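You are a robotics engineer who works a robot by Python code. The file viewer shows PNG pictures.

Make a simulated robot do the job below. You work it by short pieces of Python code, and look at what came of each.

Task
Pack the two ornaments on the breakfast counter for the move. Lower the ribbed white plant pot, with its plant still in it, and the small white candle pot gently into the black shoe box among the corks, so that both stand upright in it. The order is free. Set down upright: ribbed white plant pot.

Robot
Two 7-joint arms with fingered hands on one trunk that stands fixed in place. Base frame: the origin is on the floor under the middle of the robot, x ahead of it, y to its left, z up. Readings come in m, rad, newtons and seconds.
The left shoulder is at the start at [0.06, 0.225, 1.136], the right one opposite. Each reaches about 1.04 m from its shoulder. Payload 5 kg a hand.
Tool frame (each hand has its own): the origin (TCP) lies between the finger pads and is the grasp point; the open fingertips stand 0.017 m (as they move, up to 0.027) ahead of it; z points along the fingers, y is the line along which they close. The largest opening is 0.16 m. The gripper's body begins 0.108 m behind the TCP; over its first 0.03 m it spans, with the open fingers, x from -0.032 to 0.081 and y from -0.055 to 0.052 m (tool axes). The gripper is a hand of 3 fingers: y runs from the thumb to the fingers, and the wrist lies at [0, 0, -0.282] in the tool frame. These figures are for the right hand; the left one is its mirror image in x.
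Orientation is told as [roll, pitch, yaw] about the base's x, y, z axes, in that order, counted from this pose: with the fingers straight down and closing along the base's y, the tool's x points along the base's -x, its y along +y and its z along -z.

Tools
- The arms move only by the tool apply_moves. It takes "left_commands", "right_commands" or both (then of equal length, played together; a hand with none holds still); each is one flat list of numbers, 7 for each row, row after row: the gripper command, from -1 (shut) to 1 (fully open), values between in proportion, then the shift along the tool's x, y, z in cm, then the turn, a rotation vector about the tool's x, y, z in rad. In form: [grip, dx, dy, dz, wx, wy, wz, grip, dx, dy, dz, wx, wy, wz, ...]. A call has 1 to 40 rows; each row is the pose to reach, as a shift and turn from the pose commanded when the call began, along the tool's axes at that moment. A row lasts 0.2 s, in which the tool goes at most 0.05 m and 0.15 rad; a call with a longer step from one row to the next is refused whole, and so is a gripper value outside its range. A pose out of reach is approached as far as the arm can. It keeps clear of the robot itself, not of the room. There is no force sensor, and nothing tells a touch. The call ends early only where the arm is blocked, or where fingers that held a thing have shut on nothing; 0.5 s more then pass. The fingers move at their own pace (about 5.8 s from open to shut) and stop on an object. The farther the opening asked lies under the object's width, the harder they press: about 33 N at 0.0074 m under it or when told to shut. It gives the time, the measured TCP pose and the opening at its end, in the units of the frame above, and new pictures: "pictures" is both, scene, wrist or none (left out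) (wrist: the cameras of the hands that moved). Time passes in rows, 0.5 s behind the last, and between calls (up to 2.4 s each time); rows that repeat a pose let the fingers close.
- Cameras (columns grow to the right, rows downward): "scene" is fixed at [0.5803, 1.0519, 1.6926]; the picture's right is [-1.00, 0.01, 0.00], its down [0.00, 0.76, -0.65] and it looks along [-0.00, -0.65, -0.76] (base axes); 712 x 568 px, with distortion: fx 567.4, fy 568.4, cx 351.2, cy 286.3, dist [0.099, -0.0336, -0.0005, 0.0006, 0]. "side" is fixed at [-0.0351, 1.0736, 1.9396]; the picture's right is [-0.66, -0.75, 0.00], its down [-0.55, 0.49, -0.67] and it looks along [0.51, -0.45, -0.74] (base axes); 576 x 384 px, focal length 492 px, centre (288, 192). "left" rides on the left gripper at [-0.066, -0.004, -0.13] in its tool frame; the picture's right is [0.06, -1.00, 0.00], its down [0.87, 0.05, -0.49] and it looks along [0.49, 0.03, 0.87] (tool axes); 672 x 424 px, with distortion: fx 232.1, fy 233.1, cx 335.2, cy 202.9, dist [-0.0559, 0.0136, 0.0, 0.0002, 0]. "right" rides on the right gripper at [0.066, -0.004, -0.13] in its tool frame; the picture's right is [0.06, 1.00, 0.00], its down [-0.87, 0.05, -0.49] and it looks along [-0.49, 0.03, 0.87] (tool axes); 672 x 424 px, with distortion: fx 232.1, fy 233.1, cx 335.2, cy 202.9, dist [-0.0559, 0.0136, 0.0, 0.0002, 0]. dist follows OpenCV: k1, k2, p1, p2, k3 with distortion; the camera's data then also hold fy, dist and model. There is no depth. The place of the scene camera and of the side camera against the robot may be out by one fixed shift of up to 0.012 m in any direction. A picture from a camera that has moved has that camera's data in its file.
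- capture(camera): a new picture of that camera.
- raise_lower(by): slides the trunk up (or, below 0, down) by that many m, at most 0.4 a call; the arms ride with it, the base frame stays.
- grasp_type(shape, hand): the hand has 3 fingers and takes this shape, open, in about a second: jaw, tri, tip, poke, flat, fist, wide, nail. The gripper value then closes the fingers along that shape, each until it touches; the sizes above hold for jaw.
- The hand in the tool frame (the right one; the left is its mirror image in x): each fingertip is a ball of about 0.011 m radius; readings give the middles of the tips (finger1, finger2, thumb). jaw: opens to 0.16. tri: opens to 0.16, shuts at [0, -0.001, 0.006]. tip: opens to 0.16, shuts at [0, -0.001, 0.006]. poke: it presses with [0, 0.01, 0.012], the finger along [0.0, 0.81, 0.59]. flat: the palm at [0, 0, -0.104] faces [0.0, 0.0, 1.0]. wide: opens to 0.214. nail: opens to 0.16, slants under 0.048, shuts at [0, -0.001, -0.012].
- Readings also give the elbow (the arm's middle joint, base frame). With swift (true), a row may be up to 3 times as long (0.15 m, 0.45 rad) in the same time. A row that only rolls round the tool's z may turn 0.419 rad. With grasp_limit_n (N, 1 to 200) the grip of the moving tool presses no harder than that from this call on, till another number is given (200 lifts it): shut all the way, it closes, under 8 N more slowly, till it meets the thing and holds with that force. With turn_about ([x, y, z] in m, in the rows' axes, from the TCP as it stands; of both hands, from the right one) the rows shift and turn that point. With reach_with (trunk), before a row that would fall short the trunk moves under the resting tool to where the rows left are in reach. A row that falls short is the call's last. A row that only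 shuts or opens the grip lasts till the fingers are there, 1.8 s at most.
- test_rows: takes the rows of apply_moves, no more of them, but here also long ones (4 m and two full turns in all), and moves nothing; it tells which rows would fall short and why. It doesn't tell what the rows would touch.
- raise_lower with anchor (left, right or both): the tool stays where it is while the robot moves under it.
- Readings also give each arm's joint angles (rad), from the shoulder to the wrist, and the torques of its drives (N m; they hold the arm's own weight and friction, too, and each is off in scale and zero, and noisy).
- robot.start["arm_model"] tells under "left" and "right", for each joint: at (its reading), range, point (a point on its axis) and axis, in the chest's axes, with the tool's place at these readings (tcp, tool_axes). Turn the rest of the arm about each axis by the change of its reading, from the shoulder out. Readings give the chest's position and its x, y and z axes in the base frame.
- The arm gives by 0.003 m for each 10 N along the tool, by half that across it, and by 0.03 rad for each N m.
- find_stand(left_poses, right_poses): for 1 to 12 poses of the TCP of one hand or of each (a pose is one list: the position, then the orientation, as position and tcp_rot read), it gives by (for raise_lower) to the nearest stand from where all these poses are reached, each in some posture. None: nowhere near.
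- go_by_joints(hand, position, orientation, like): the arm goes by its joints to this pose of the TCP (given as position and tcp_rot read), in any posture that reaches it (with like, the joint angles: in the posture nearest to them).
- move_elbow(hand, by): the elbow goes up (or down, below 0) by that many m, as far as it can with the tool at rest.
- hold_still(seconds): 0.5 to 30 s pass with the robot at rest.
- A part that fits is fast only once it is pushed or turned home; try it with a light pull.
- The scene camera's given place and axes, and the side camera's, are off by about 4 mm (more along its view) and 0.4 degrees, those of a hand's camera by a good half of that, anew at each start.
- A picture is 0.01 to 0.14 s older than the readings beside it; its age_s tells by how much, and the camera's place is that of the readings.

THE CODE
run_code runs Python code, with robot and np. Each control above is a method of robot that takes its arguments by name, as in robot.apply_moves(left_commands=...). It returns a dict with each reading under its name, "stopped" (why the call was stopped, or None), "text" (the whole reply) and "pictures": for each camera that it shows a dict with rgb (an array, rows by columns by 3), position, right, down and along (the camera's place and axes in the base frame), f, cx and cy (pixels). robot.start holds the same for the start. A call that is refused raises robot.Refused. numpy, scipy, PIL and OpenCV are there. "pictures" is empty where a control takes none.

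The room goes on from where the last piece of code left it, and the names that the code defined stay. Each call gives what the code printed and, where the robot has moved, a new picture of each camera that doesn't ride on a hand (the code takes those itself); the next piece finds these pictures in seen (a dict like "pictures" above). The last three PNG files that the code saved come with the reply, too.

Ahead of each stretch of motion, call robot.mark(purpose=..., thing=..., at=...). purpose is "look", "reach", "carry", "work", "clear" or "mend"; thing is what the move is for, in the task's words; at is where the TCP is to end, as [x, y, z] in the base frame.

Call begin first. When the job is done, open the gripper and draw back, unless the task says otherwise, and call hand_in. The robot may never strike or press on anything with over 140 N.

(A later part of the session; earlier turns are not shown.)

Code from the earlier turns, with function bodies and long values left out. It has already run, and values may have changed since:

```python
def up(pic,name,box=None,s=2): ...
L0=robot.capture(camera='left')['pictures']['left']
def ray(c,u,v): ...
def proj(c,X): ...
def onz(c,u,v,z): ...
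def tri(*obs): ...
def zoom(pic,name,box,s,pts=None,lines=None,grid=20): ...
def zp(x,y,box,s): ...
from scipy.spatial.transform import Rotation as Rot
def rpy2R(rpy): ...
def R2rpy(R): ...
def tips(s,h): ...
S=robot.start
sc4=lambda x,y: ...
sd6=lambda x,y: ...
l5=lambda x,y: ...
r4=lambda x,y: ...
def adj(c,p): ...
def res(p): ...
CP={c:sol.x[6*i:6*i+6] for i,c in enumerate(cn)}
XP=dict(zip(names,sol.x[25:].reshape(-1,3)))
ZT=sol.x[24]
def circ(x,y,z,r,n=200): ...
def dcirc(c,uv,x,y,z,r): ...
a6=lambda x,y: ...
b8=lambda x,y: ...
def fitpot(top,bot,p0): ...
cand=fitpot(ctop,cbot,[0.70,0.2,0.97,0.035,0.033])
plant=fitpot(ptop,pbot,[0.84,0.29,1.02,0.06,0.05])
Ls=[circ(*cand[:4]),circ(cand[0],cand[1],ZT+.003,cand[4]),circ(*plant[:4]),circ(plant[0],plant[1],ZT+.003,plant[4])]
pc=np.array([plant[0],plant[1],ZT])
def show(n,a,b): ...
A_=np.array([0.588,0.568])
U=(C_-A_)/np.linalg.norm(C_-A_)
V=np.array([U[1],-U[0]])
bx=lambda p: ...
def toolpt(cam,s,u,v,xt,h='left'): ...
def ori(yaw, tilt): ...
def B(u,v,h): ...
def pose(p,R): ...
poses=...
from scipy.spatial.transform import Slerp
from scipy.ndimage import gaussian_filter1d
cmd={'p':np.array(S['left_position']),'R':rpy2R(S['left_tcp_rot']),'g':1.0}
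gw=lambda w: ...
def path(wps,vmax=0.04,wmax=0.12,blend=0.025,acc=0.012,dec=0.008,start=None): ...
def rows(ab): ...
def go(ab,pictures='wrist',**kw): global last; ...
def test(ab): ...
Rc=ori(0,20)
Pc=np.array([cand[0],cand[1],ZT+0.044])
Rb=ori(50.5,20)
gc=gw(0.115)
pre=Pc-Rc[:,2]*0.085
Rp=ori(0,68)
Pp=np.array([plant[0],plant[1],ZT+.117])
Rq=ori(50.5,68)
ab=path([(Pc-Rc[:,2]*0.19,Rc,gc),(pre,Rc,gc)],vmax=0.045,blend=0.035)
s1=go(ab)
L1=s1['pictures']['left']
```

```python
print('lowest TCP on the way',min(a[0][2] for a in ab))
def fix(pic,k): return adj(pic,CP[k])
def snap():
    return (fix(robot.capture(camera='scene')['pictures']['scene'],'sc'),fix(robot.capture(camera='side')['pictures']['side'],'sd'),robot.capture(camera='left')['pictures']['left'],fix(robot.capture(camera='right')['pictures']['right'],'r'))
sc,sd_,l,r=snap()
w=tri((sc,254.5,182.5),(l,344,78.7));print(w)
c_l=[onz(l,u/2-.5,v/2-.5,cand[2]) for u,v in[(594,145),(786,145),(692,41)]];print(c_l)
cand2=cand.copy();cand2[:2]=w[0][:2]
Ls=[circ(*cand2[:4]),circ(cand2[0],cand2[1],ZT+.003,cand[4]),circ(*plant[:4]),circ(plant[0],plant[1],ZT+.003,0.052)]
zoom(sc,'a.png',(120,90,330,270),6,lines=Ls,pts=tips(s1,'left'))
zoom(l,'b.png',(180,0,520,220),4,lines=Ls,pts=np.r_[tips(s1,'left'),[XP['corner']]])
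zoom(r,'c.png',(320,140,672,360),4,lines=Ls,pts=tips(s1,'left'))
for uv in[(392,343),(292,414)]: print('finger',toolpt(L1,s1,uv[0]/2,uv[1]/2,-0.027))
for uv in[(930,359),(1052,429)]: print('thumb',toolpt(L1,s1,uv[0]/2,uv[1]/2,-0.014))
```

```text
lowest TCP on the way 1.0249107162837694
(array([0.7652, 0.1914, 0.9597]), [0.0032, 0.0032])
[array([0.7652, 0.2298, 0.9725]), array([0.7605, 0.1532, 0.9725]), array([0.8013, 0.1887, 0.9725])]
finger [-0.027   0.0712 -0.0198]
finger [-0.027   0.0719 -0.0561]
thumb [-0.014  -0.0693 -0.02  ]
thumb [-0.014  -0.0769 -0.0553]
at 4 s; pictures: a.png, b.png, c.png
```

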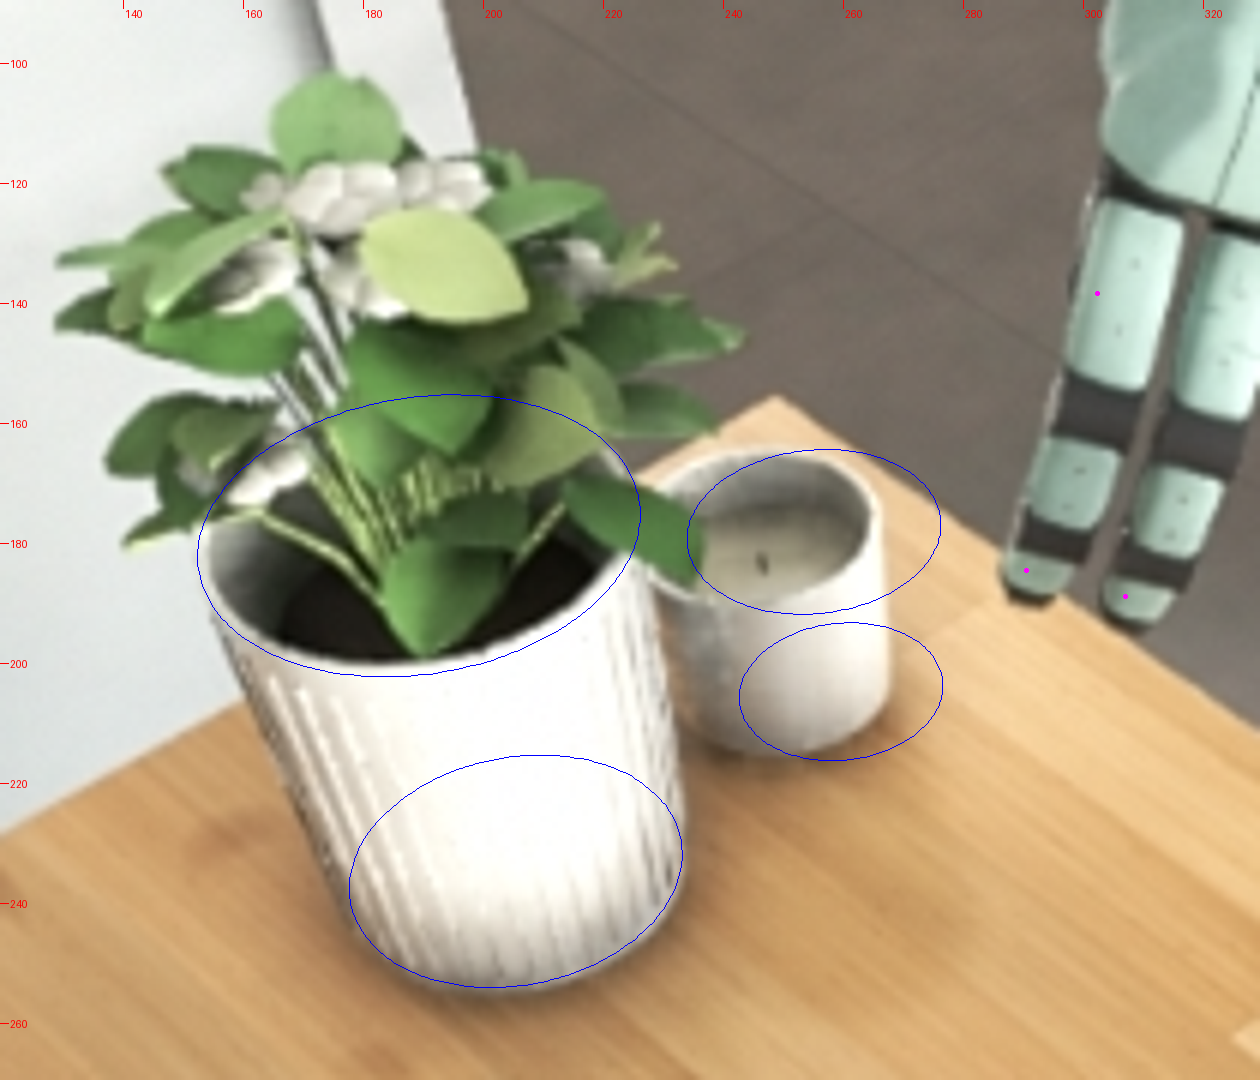

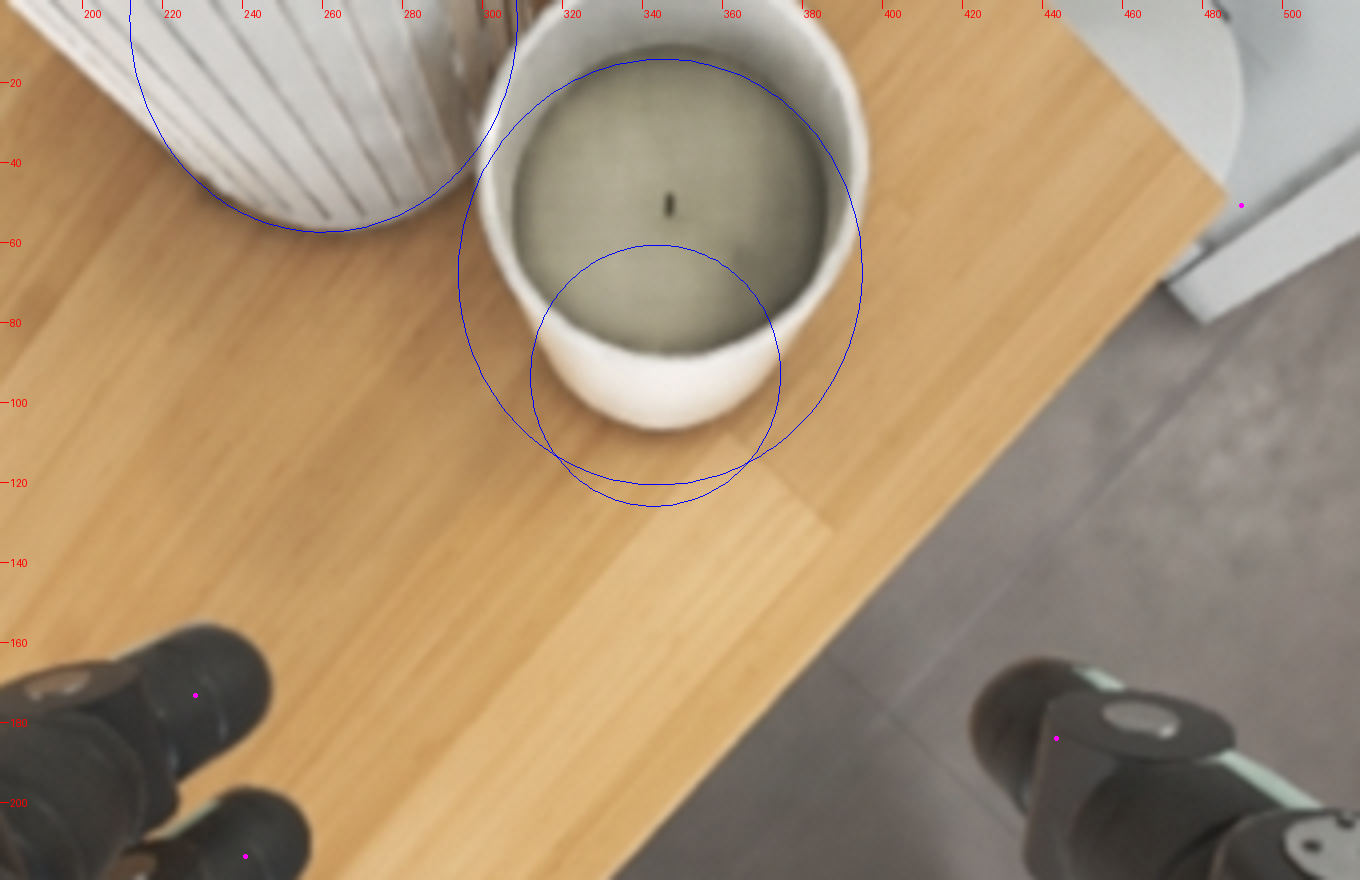

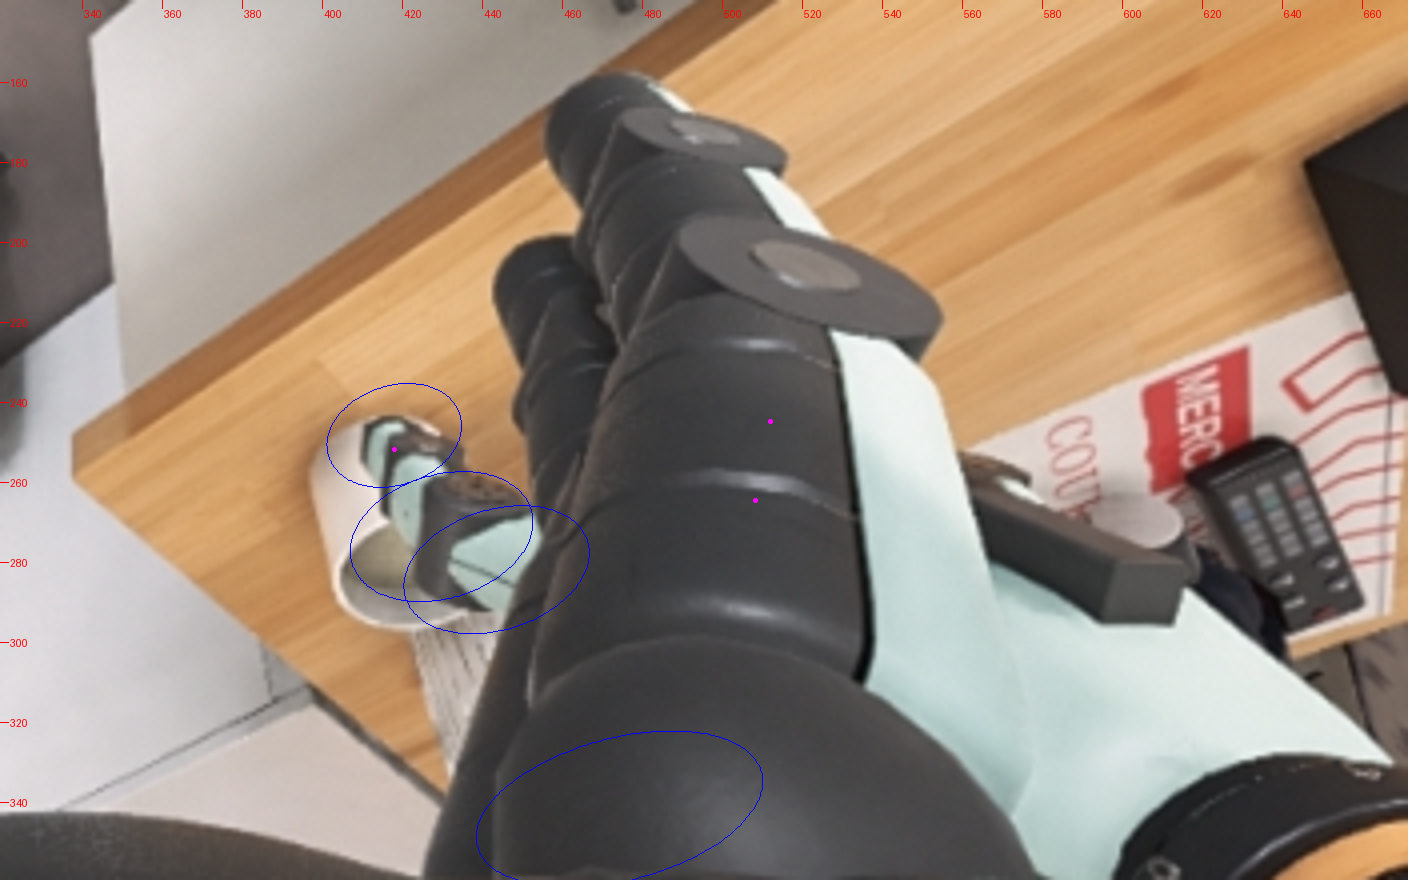

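```python
sc2,sd2,l2,r2=snap()
print(np.abs(l2['rgb'][0:120,280:410].astype(float)-l['rgb'][0:120,280:410]).mean(), np.abs(L1['rgb'][0:120,280:410].astype(float)-l['rgb'][0:120,280:410]).mean())
w=tri((sc,*a6(762,563)),(l,*zp(670,204,(180,0),4)));print(w,onz(sc,*a6(762,563),0.9566),onz(l,*zp(670,204,(180,0),4),0.9566))
cand2[:2]=w[0][:2]
Ls=[circ(*cand2[:4]),circ(cand2[0],cand2[1],ZT+.003,cand[4]),circ(*plant[:4]),circ(plant[0],plant[1],ZT+.003,0.052)]
zoom(sc2,'a.png',(120,90,330,270),6,lines=Ls,pts=tips(s1,'left'))
zoom(l2,'b.png',(180,0,520,220),4,lines=Ls,pts=np.r_[tips(s1,'left'),[XP['corner']]])
zoom(sd2,'c.png',(245,45,405,170),8,lines=Ls,pts=tips(s1,'left'))
print(robot.capture(camera='left')['text'])
```

```text
12.520128205128206 31.859209401709403
(array([0.7852, 0.1879, 0.9562]), [0.0006, 0.0006]) [0.7845 0.1888 0.9566] [0.7858 0.1878 0.9566]
taken
at 4 s; pictures: a.png, b.png, c.png
```

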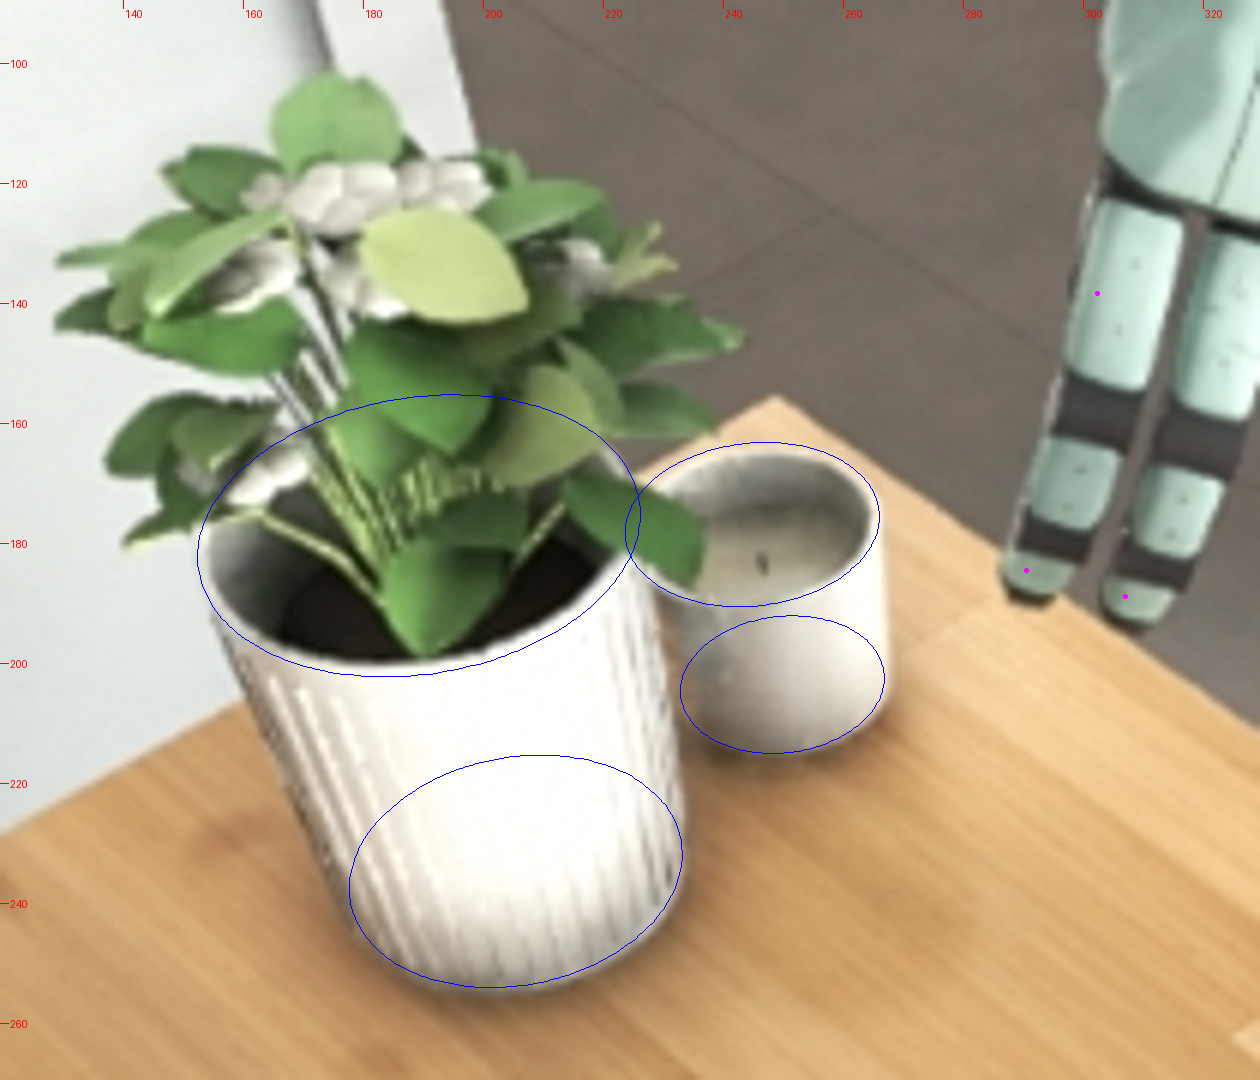

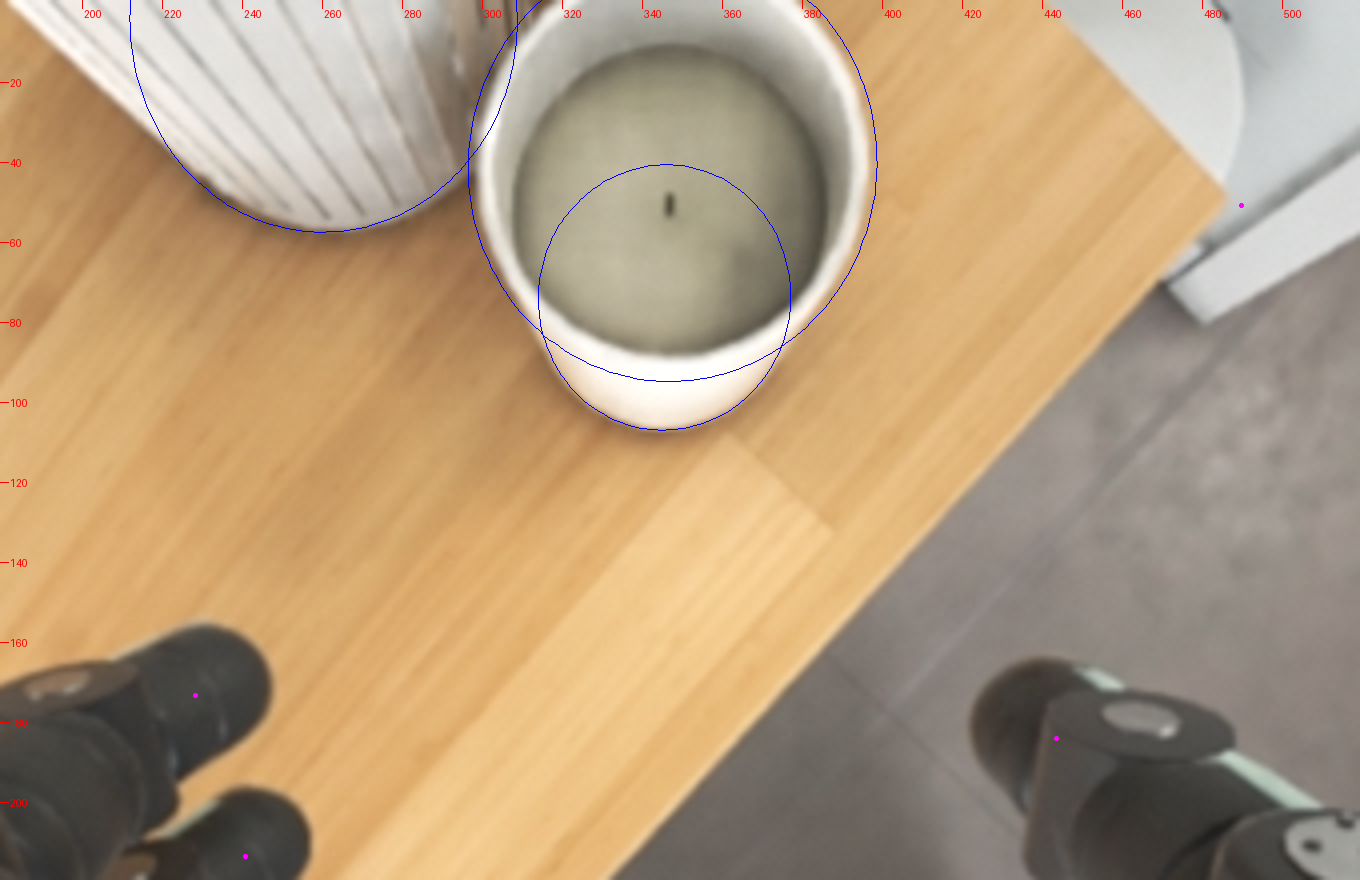

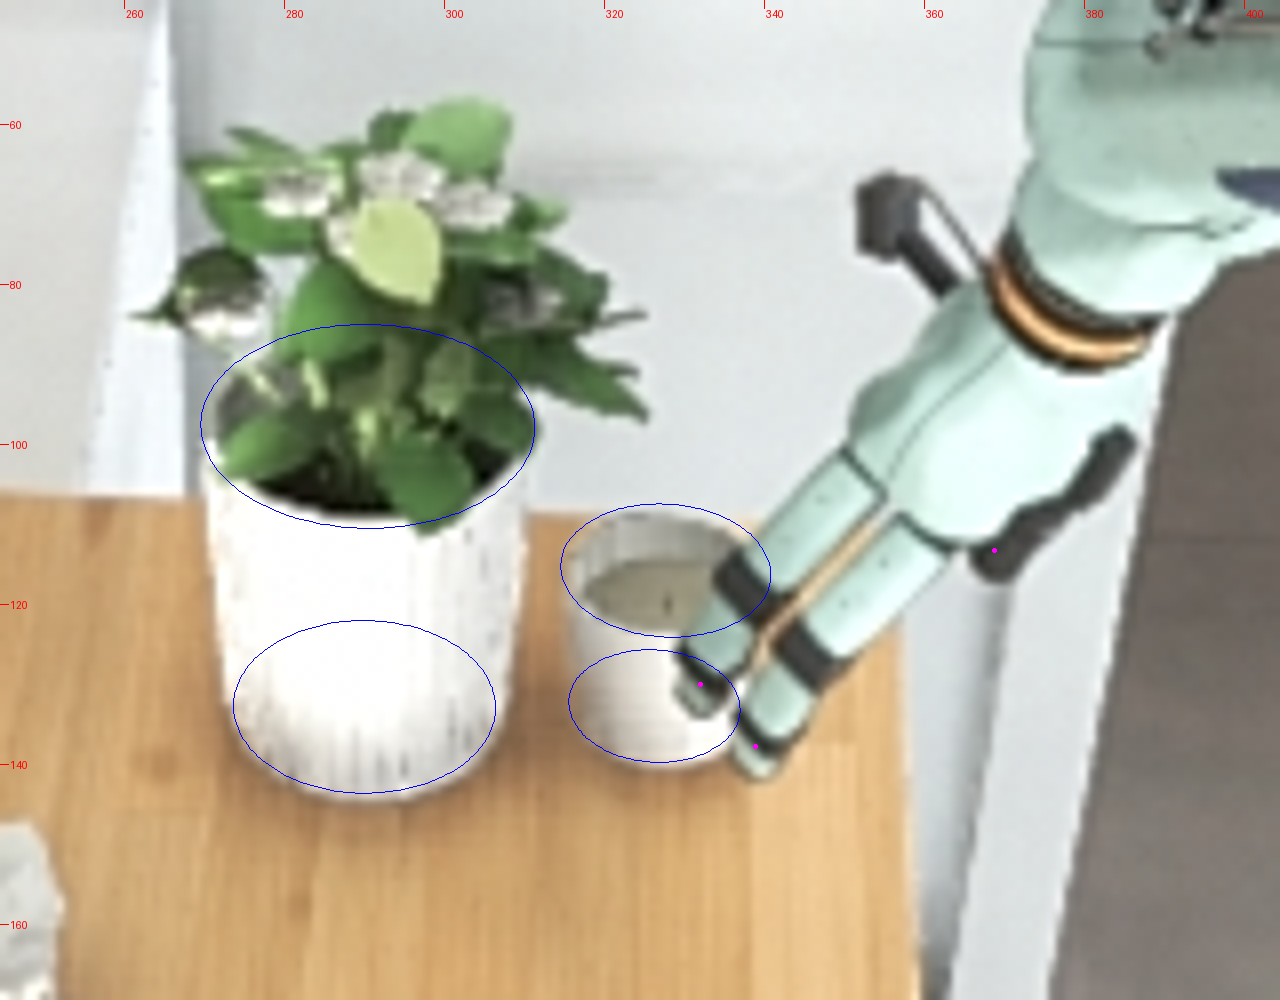

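```python
def seg(a,b,n=8): return np.linspace(a,b,n)
def handpts(w,kn=None):
    """spheres (x,y,z,r) of the left hand in its tool frame"""
    tip=w/2+0.011
    k=np.interp(w,[0.078,0.114,0.16],[0.068,0.073,0.072]) if kn is None else kn
    d=np.interp(w,[0.078,0.114,0.16],[0.056,0.0715,0.085])
    o=[]
    for x,sg,e in[(-.015,1,0),(.015,1,0),(0,-1,0.003)]:
        J=[(x,sg*.04,-.11,.015),(x,sg*(k+e),-.055,.015),(x,sg*d,-.019,.013),(x,sg*tip,.006,.0115)]
        for a,b in zip(J,J[1:]): o+=list(seg(a,b))
    for x in np.linspace(-.025,.025,4):
        for y in np.linspace(-.045,.045,7):
            for z in(-.115,-.135,-.155): o.append((x,y,z,.011))
    for y in(-.012,0.004):
        for x,z in[(-.068,-.133),(-.075,-.14),(-.06,-.14)]: o.append((x,y,z,.011))
    o+=list(seg((0,0,-.18,.04),(0,0,-.282,.052)))
    return np.array(o,float)
def world(H,p,R): return np.c_[H[:,:3]@R.T+p,H[:,3]]
leaf=np.array([[r*np.cos(np.radians(a)),r*np.sin(np.radians(a)),h] for r,a,h in[(.092,104,.173),(.102,150,.167),(.081,119,.225),(.106,211,.166),(.1,227,.191),(.1,222,.17),(.076,249,.216),(.069,191,.243),(.072,160,.194)]])
HR=handpts(.16);HR[:,0]*=-1;HRw=world(HR,np.array(S['right_position']),rpy2R(S['right_tcp_rot']))
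def dcyl(W,c,r0,r1,h):
    z=W[:,2]-c[2];rr=np.hypot(W[:,0]-c[0],W[:,1]-c[1])-np.interp(z,[0,h],[r0,r1]);dz=np.maximum(z-h,-z)
    return (np.where((rr<0)&(dz<0),np.maximum(rr,dz),np.hypot(np.maximum(rr,0),np.maximum(dz,0)))-W[:,3]).min()
def dsph(W,X,r=0): return (np.linalg.norm(W[:,None,:3]-X[None,:,:3],axis=2)-W[:,None,3]-r).min()
cc=np.array([0.7852,0.1882,ZT])
for yaw in(8,12,16,20):
  for tilt in(33,36):
    Rc=ori(yaw,tilt);Pc=cc+[0,0,.043]-Rc[:,2]*.006
    ab=path([(Pc+[-.03,-.004,.05],Rc,gw(.105)),(Pc,Rc,gw(.105))],vmax=0.005,blend=.015)
    Ws=[world(handpts((g+1)*.08),p,R) for p,R,g in ab]
    print(yaw,tilt,'pot %.3f candle %.3f leaves %.3f right %.3f'%(min(dcyl(W,pc,.053,.062,.14) for W in Ws),min(dcyl(W,cc,.037,.0395,.072) for W in Ws),min(dsph(W,leaf+pc) for W in Ws),min(dsph(W,HRw,HRw[None,:,3]) for W in Ws)))
def dbox(W):
    q=np.c_[(W[:,:2]-A_)@U,(W[:,:2]-A_)@V,W[:,2]-ZT];out=[]
    for lo,hi in[((-.001,-.001,0),(.307,.002,.115)),((-.001,.1845,0),(.307,.1875,.115)),((-.001,-.001,0),(.002,.1875,.115)),((.3035,-.001,0),(.307,.1875,.115))]:
        out.append((np.linalg.norm(np.maximum(0,np.maximum(np.array(lo)-q,q-np.array(hi))),axis=1)-W[:,3]).min())
    return np.array(out)
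for yaw in(25,32,40,50):
    R=ori(yaw,35);print(yaw,dbox(world(handpts(.095),B(.085,.096,.046)-R[:,2]*.006,R)))
```

```text
8 33 pot 0.007 candle 0.013 leaves 0.019 right 0.044
8 36 pot 0.008 candle 0.013 leaves 0.026 right 0.033
12 33 pot 0.012 candle 0.013 leaves 0.019 right 0.037
12 36 pot 0.012 candle 0.013 leaves 0.027 right 0.025
16 33 pot 0.016 candle 0.012 leaves 0.020 right 0.032
16 36 pot 0.017 candle 0.012 leaves 0.027 right 0.019
20 33 pot 0.021 candle 0.011 leaves 0.020 right 0.028
20 36 pot 0.021 candle 0.011 leaves 0.028 right 0.014
25 [0.0048 0.0407 0.0169 0.1196]
32 [0.0048 0.0468 0.0095 0.1218]
40 [0.0048 0.0543 0.0022 0.1257]
50 [ 0.0052  0.0642 -0.0051  0.1327]
at 4 s; pictures: none, as the robot has not moved
```

```python
Rc=ori(14,33);Pc=cc+[0,0,.044]-Rc[:,2]*.005;gc=gw(.105)
robot.mark(purpose='reach',thing='small white candle pot',at=list(map(float,Pc)))
ab=path([(Pc+[-.03,-.004,.052],Rc,gc),(Pc,Rc,gc)],vmax=0.025,blend=.015,dec=0.004)
s2=go(ab)
sc,sd_,l,r=snap()
zoom(l,'a.png',(0,0,672,424),2,lines=Ls,grid=50)
zoom(sc,'b.png',(120,50,370,270),5,lines=Ls)
```

```text
10 rows; stopped: None cmd [0.7826 0.1875 0.9492] [ 0.     -0.576   0.2443]
   time_s 6.2
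   left_position [0.7836, 0.1878, 0.9491]
   left_tcp_rot [0.003, -0.572, 0.246]
   left_width 0.1057
   left_fingertips [[-0.0142, 0.0631, 0.0063], [0.015, 0.0623, 0.0075], [0.0003, -0.0638, 0.0054]]
   left_joint angles [-0.215, 0.796, -0.096, 1.6, -1.307, 0.574, 2.721]
   left_joint torques [-9.05, -24.49, 2.8, -8.02, -0.8, -0.52, -0.1]
   left_elbow [0.371, 0.2539, 1.3951]
   chest position [-0.0007, 0.001, 1.1359]
at 6 s; pictures: scene, side, a.png, b.png
```

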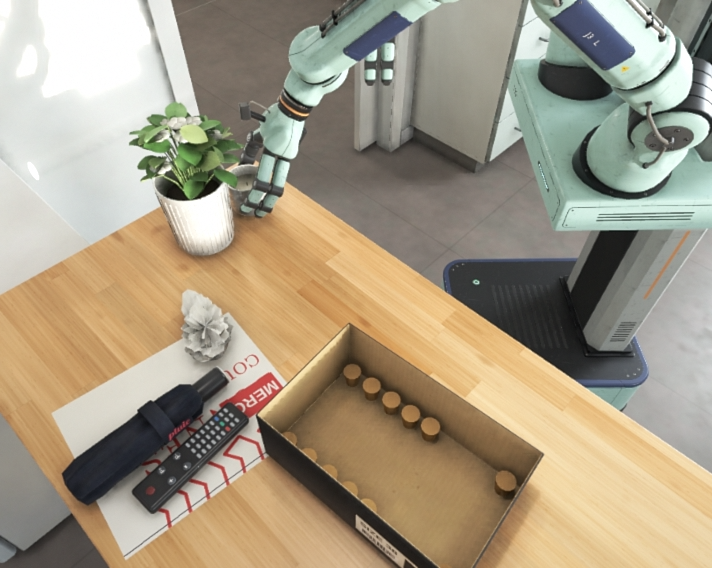

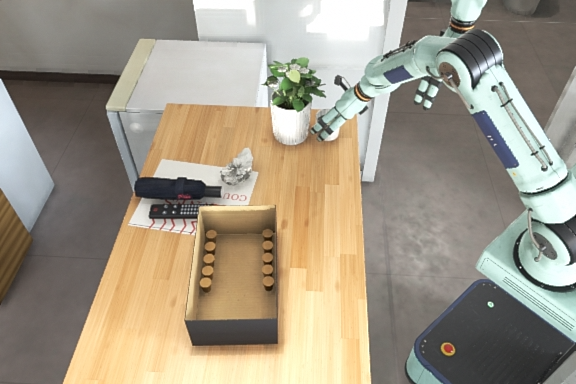

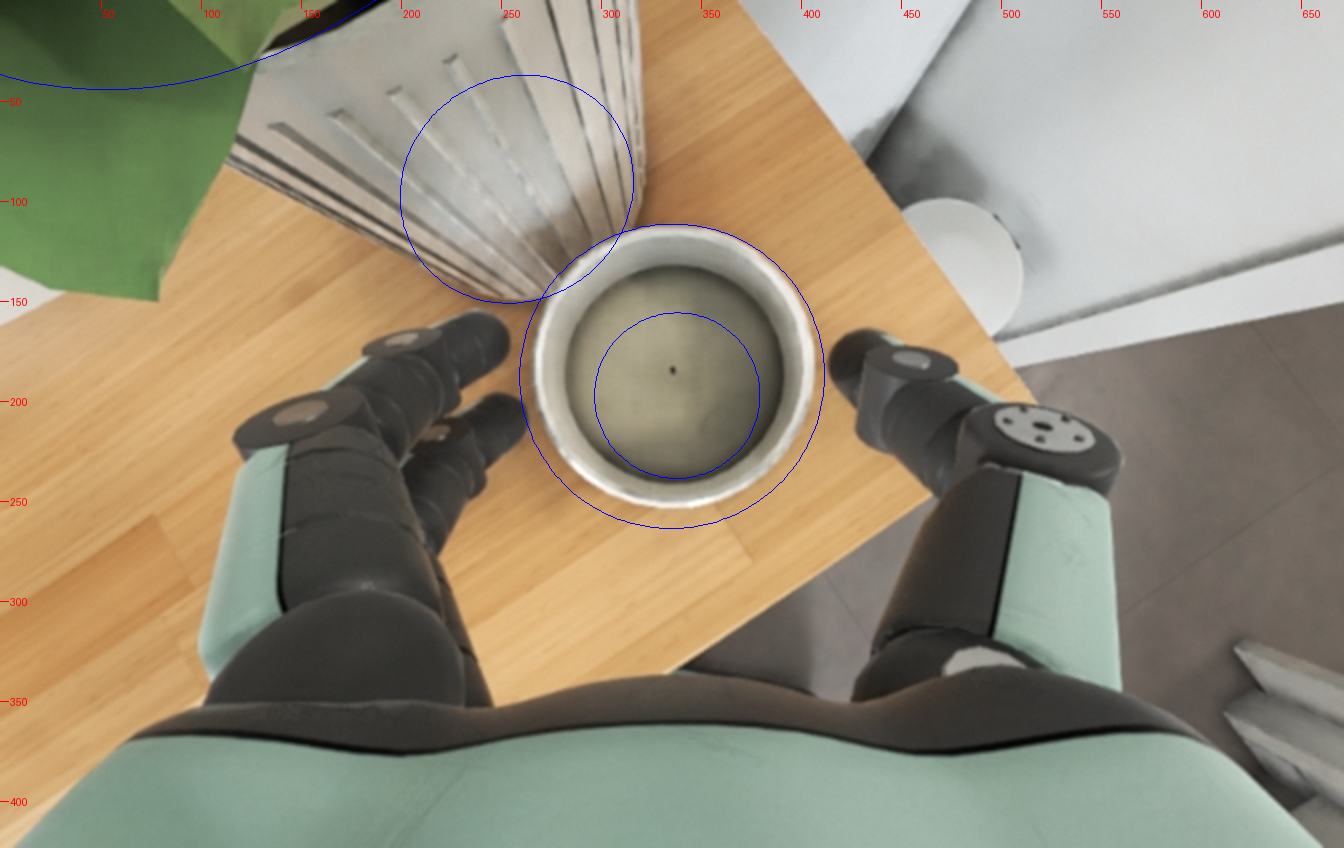

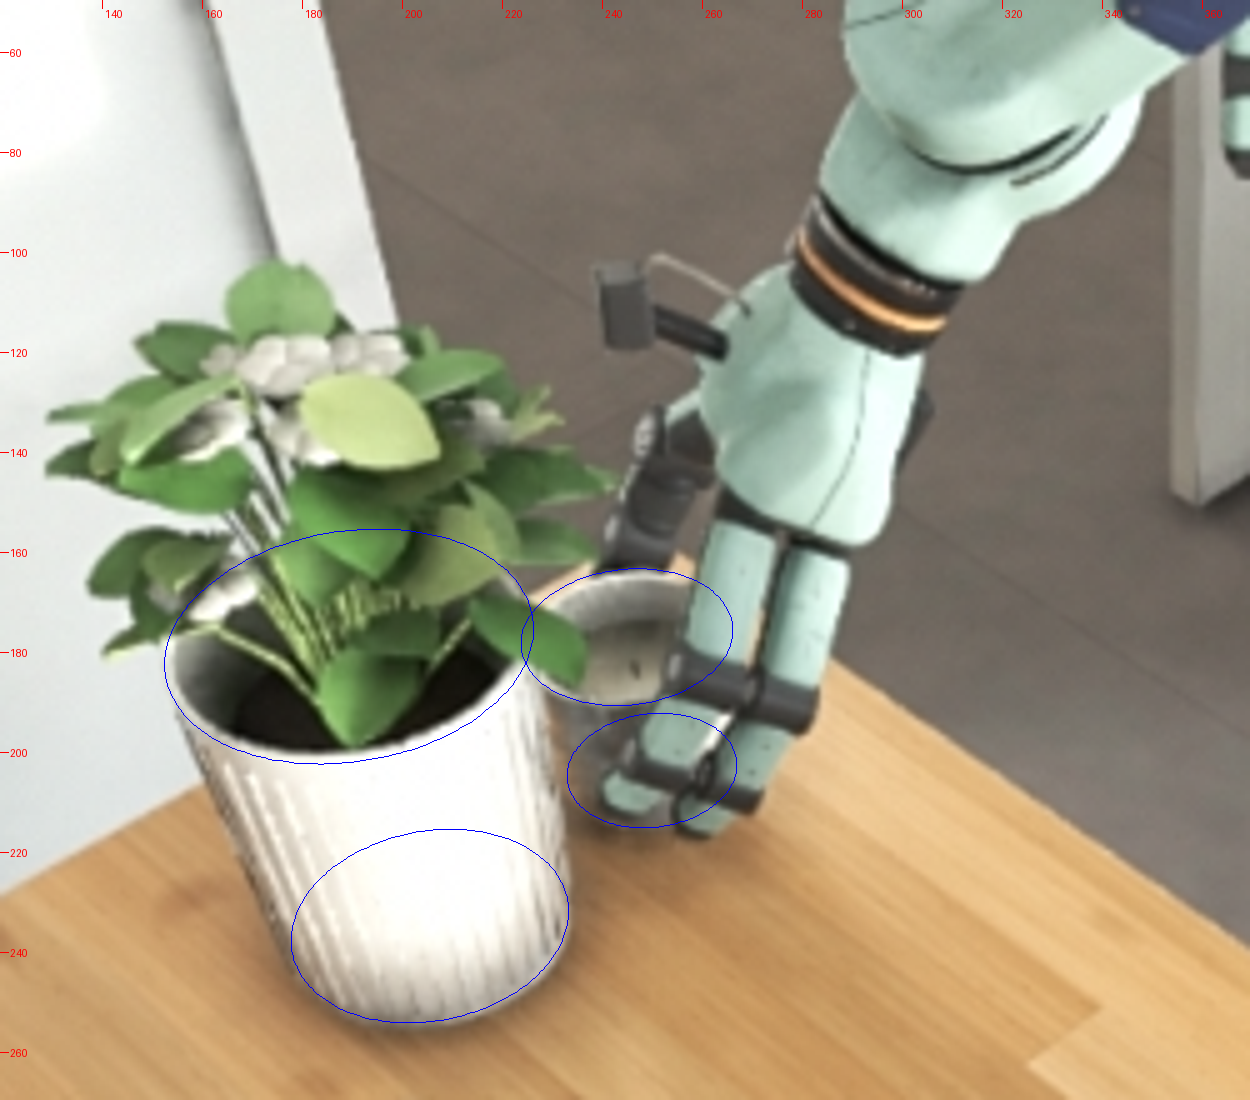

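```python
L2=l
s3=go([(Pc,Rc,-1.0)],grasp_limit_n=18)
sc,sd_,l,r=snap();L3=l
zoom(l,'a.png',(0,0,672,424),2,lines=Ls,grid=50)
```

```text
1 rows; stopped: None cmd [0.7826 0.1875 0.9492] [ 0.     -0.576   0.2443]
   time_s 8.6
   left_position [0.7835, 0.1879, 0.9489]
   left_tcp_rot [0.003, -0.572, 0.246]
   left_width 0.0683
   left_fingertips [[-0.0151, 0.0433, 0.0059], [0.0156, 0.0416, 0.0062], [0.0002, -0.0482, 0.0048]]
   left_joint angles [-0.215, 0.796, -0.096, 1.602, -1.307, 0.572, 2.723]
   left_joint torques [-9.45, -24.88, 3.29, -8.57, -0.85, -0.67, -0.1]
   left_elbow [0.371, 0.2539, 1.3951]
   chest position [-0.0007, 0.0011, 1.1359]
at 9 s; pictures: scene, side, a.png
```

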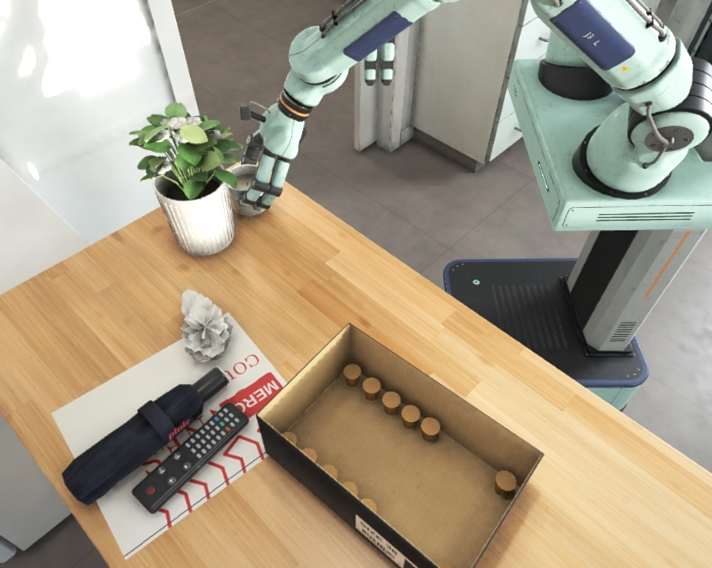

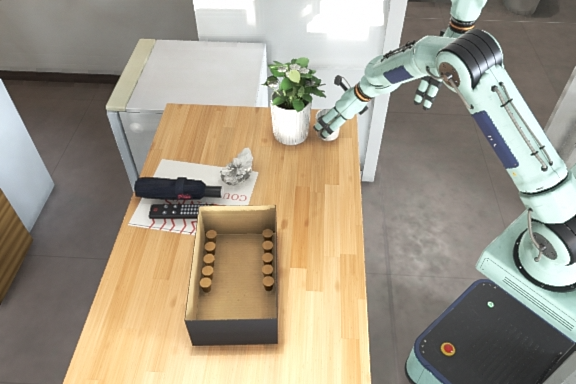

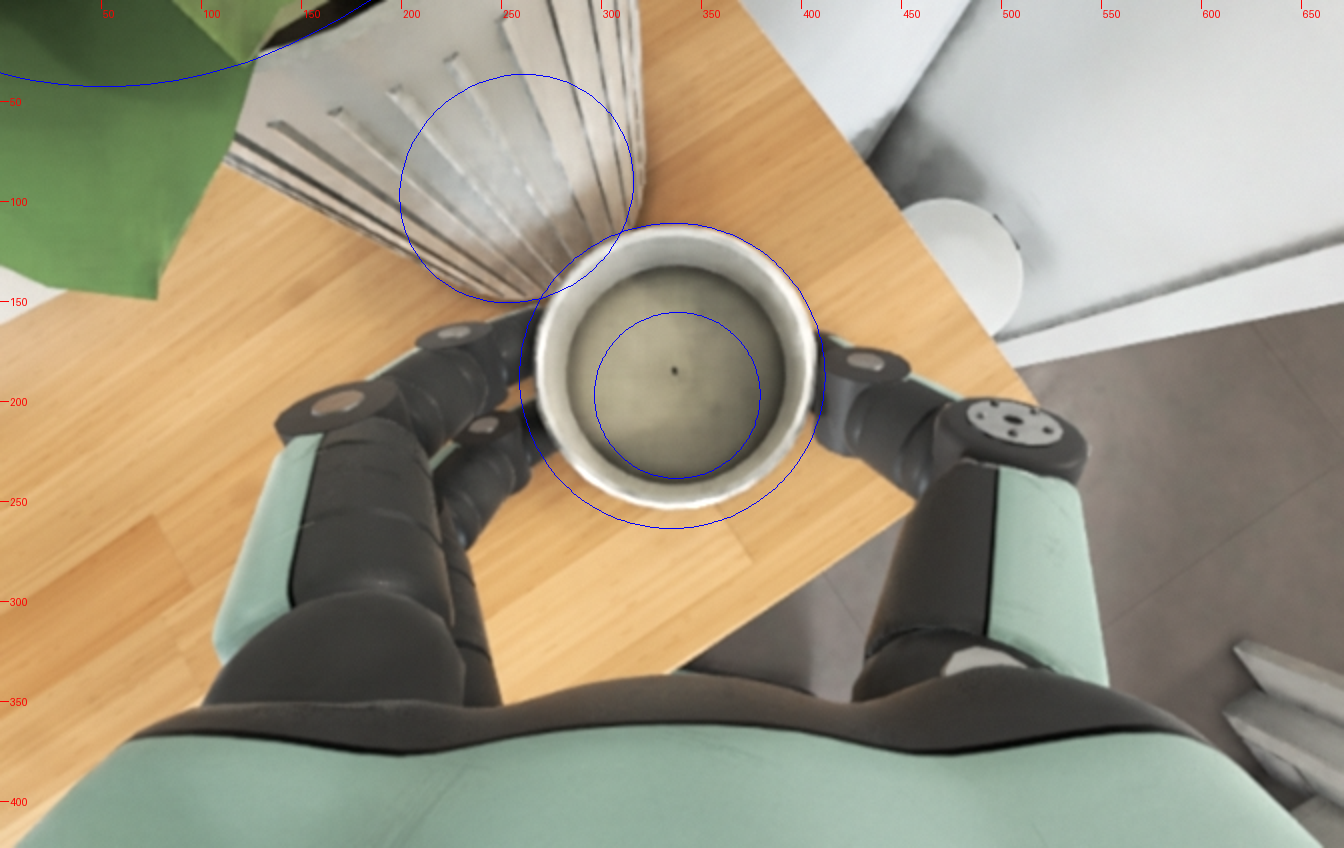

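```python
for uv in[(455,331),(337,404)]: print('finger',toolpt(L3,s3,uv[0]/2,uv[1]/2,-0.027))
for uv in[(865,361),(1012,420)]: print('thumb',toolpt(L3,s3,uv[0]/2,uv[1]/2,-0.014))
cpts=np.r_[circ(cc[0],cc[1],ZT,.034,16),circ(cc[0],cc[1],ZT+.071,.038,16)]
cH=np.c_[(cpts-Pc)@Rc,np.zeros(len(cpts))]
coff=Rc.T@(cc-Pc)
Rb=ori(30,33);Pb=B(.082,.098,.003)-Rb@coff
print(Pb,dbox(world(handpts(.086),Pb,Rb)))
abc=path([(Pc+[-.01,0,.03],Rc,-1),([.715,.205,1.02],ori(8,33),-1),([.65,.34,1.12],ori(14,33),-1),(Pb+[0,0,.185],Rb,-1),(Pb+[0,0,.125],Rb,-1)],vmax=0.04,blend=.022,acc=0.006,dec=0.006)
for p,R,g in abc:
    W=world(np.r_[handpts(.07),cH],p,R)
    print(p,'pot %.3f leaves %.3f right %.3f box %.3f'%(dcyl(W,pc,.053,.062,.14),dsph(W,leaf+pc),dsph(W,HRw,HRw[None,:,3]),dbox(W).min()))
test(abc+[(Pb,Rb,-1)])
```

```text
finger [-0.027   0.056  -0.0135]
finger [-0.027   0.0638 -0.0523]
thumb [-0.014  -0.0517 -0.0186]
thumb [-0.014  -0.0705 -0.0503]
[0.5847 0.6944 0.9522] [0.008  0.0438 0.0089 0.1259]
[0.7812 0.1877 0.9524] pot 0.017 leaves 0.021 right 0.043 box 0.335
[0.7775 0.1881 0.9603] pot 0.019 leaves 0.027 right 0.042 box 0.334
[0.7708 0.1892 0.9724] pot 0.024 leaves 0.033 right 0.040 box 0.330
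[0.7587 0.1921 0.9868] pot 0.031 leaves 0.042 right 0.041 box 0.322
[0.74   0.1979 1.0024] pot 0.043 leaves 0.042 right 0.046 box 0.311
[0.7188 0.2095 1.0199] pot 0.054 leaves 0.027 right 0.060 box 0.295
[0.702  0.2327 1.0404] pot 0.066 leaves 0.029 right 0.074 box 0.272
[0.6879 0.2613 1.0617] pot 0.077 leaves 0.055 right 0.094 box 0.249
[0.674  0.2902 1.0831] pot 0.089 leaves 0.074 right 0.120 box 0.229
[0.6603 0.3193 1.1039] pot 0.109 leaves 0.077 right 0.149 box 0.210
[0.6489 0.3513 1.1182] pot 0.130 leaves 0.091 right 0.175 box 0.187
[0.6412 0.3881 1.1223] pot 0.153 leaves 0.110 right 0.206 box 0.157
[0.6342 0.4259 1.1242] pot 0.179 leaves 0.132 right 0.240 box 0.128
[0.6272 0.4637 1.126 ] pot 0.202 leaves 0.156 right 0.275 box 0.099
[0.6202 0.5015 1.1279] pot 0.229 leaves 0.185 right 0.310 box 0.075
[0.6133 0.5393 1.1297] pot 0.258 leaves 0.216 right 0.346 box 0.066
[0.6063 0.5771 1.1315] pot 0.289 leaves 0.247 right 0.382 box 0.067
[0.5994 0.6149 1.1334] pot 0.319 leaves 0.278 right 0.419 box 0.069
[0.5927 0.6507 1.1349] pot 0.348 leaves 0.308 right 0.454 box 0.072
[0.5877 0.6779 1.1327] pot 0.369 leaves 0.330 right 0.480 box 0.076
[0.5854 0.6906 1.1205] pot 0.375 leaves 0.338 right 0.489 box 0.071
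[0.5848 0.6938 1.1037] pot 0.373 leaves 0.336 right 0.489 box 0.060
[0.5847 0.6943 1.0897] pot 0.369 leaves 0.334 right 0.487 box 0.053
[0.5847 0.6944 1.0807] pot 0.367 leaves 0.332 right 0.486 box 0.049
[0.5847 0.6944 1.0772] pot 0.366 leaves 0.332 right 0.485 box 0.048
every row is in reach
left fingertips at the last pose, as now bent (base frame): [[0.577, 0.74, 0.955], [0.556, 0.727, 0.939], [0.611, 0.655, 0.948]]
at 9 s; pictures: scene, side
```

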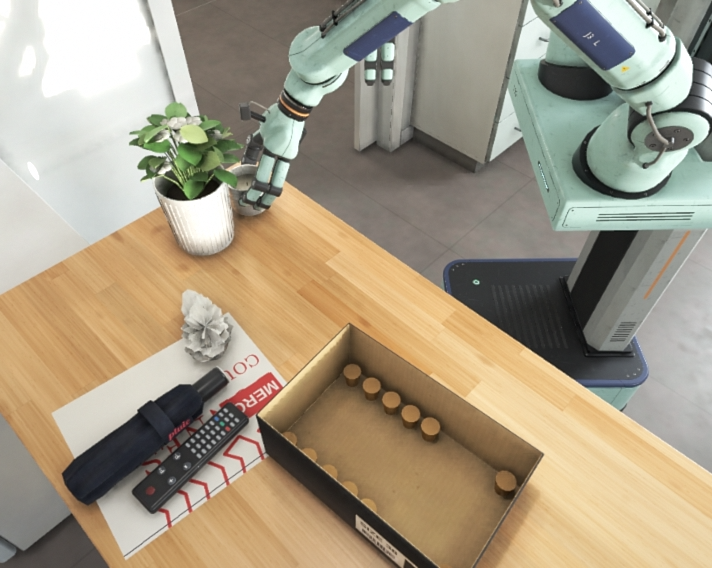

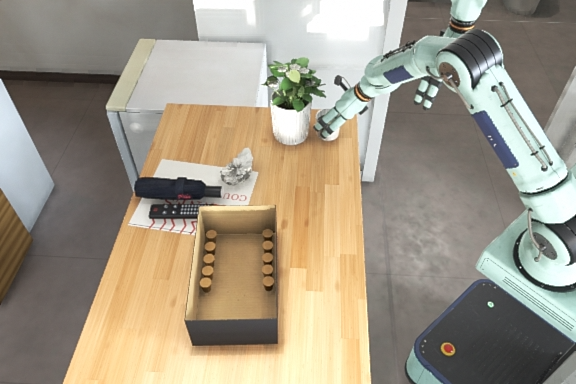

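```python
robot.mark(purpose='carry',thing='small white candle pot',at=list(map(float,Pb)))
s4=go(abc)
sc,sd_,l,r=snap();L4=l
corks=[(.0237,.0205),(.0616,.0208),(.0988,.0214),(.1334,.0216),(.1664,.0198),(.2858,.0208),(.0233,.1638),(.0619,.1639),(.0974,.1645),(.133,.1649),(.1662,.167),(.2837,.1668)]
cs=[B(-.001,-.001,.115),B(.307,-.001,.115),B(.307,.1875,.115),B(-.001,.1875,.115)]
BL=[seg(cs[i],cs[(i+1)%4],30) for i in range(4)]+[circ(*B(u,v,.034),.0138,30) for u,v in corks]
zoom(l,'a.png',(0,0,672,424),2,lines=BL,grid=50)
zoom(sc,'b.png',(245,270,560,568),4,lines=BL)
```

```text
25 rows; stopped: None cmd [0.5847 0.6944 1.0772] [ 0.     -0.576   0.5236]
   time_s 14.2
   left_position [0.5846, 0.6949, 1.0769]
   left_tcp_rot [0.0, -0.576, 0.523]
   left_width 0.0678
   left_fingertips [[-0.0151, 0.0433, 0.0059], [0.015, 0.0418, 0.006], [0.0002, -0.0482, 0.0048]]
   left_joint angles [0.606, 0.288, -0.079, 1.6, -0.386, 0.548, 1.365]
   left_joint torques [-5.8, -23.58, 3.19, -10.2, -0.27, -1.16, -0.12]
   left_elbow [0.1833, 0.4336, 1.4583]
   chest position [-0.0007, 0.0013, 1.1352]
at 14 s; pictures: scene, side, a.png, b.png
```

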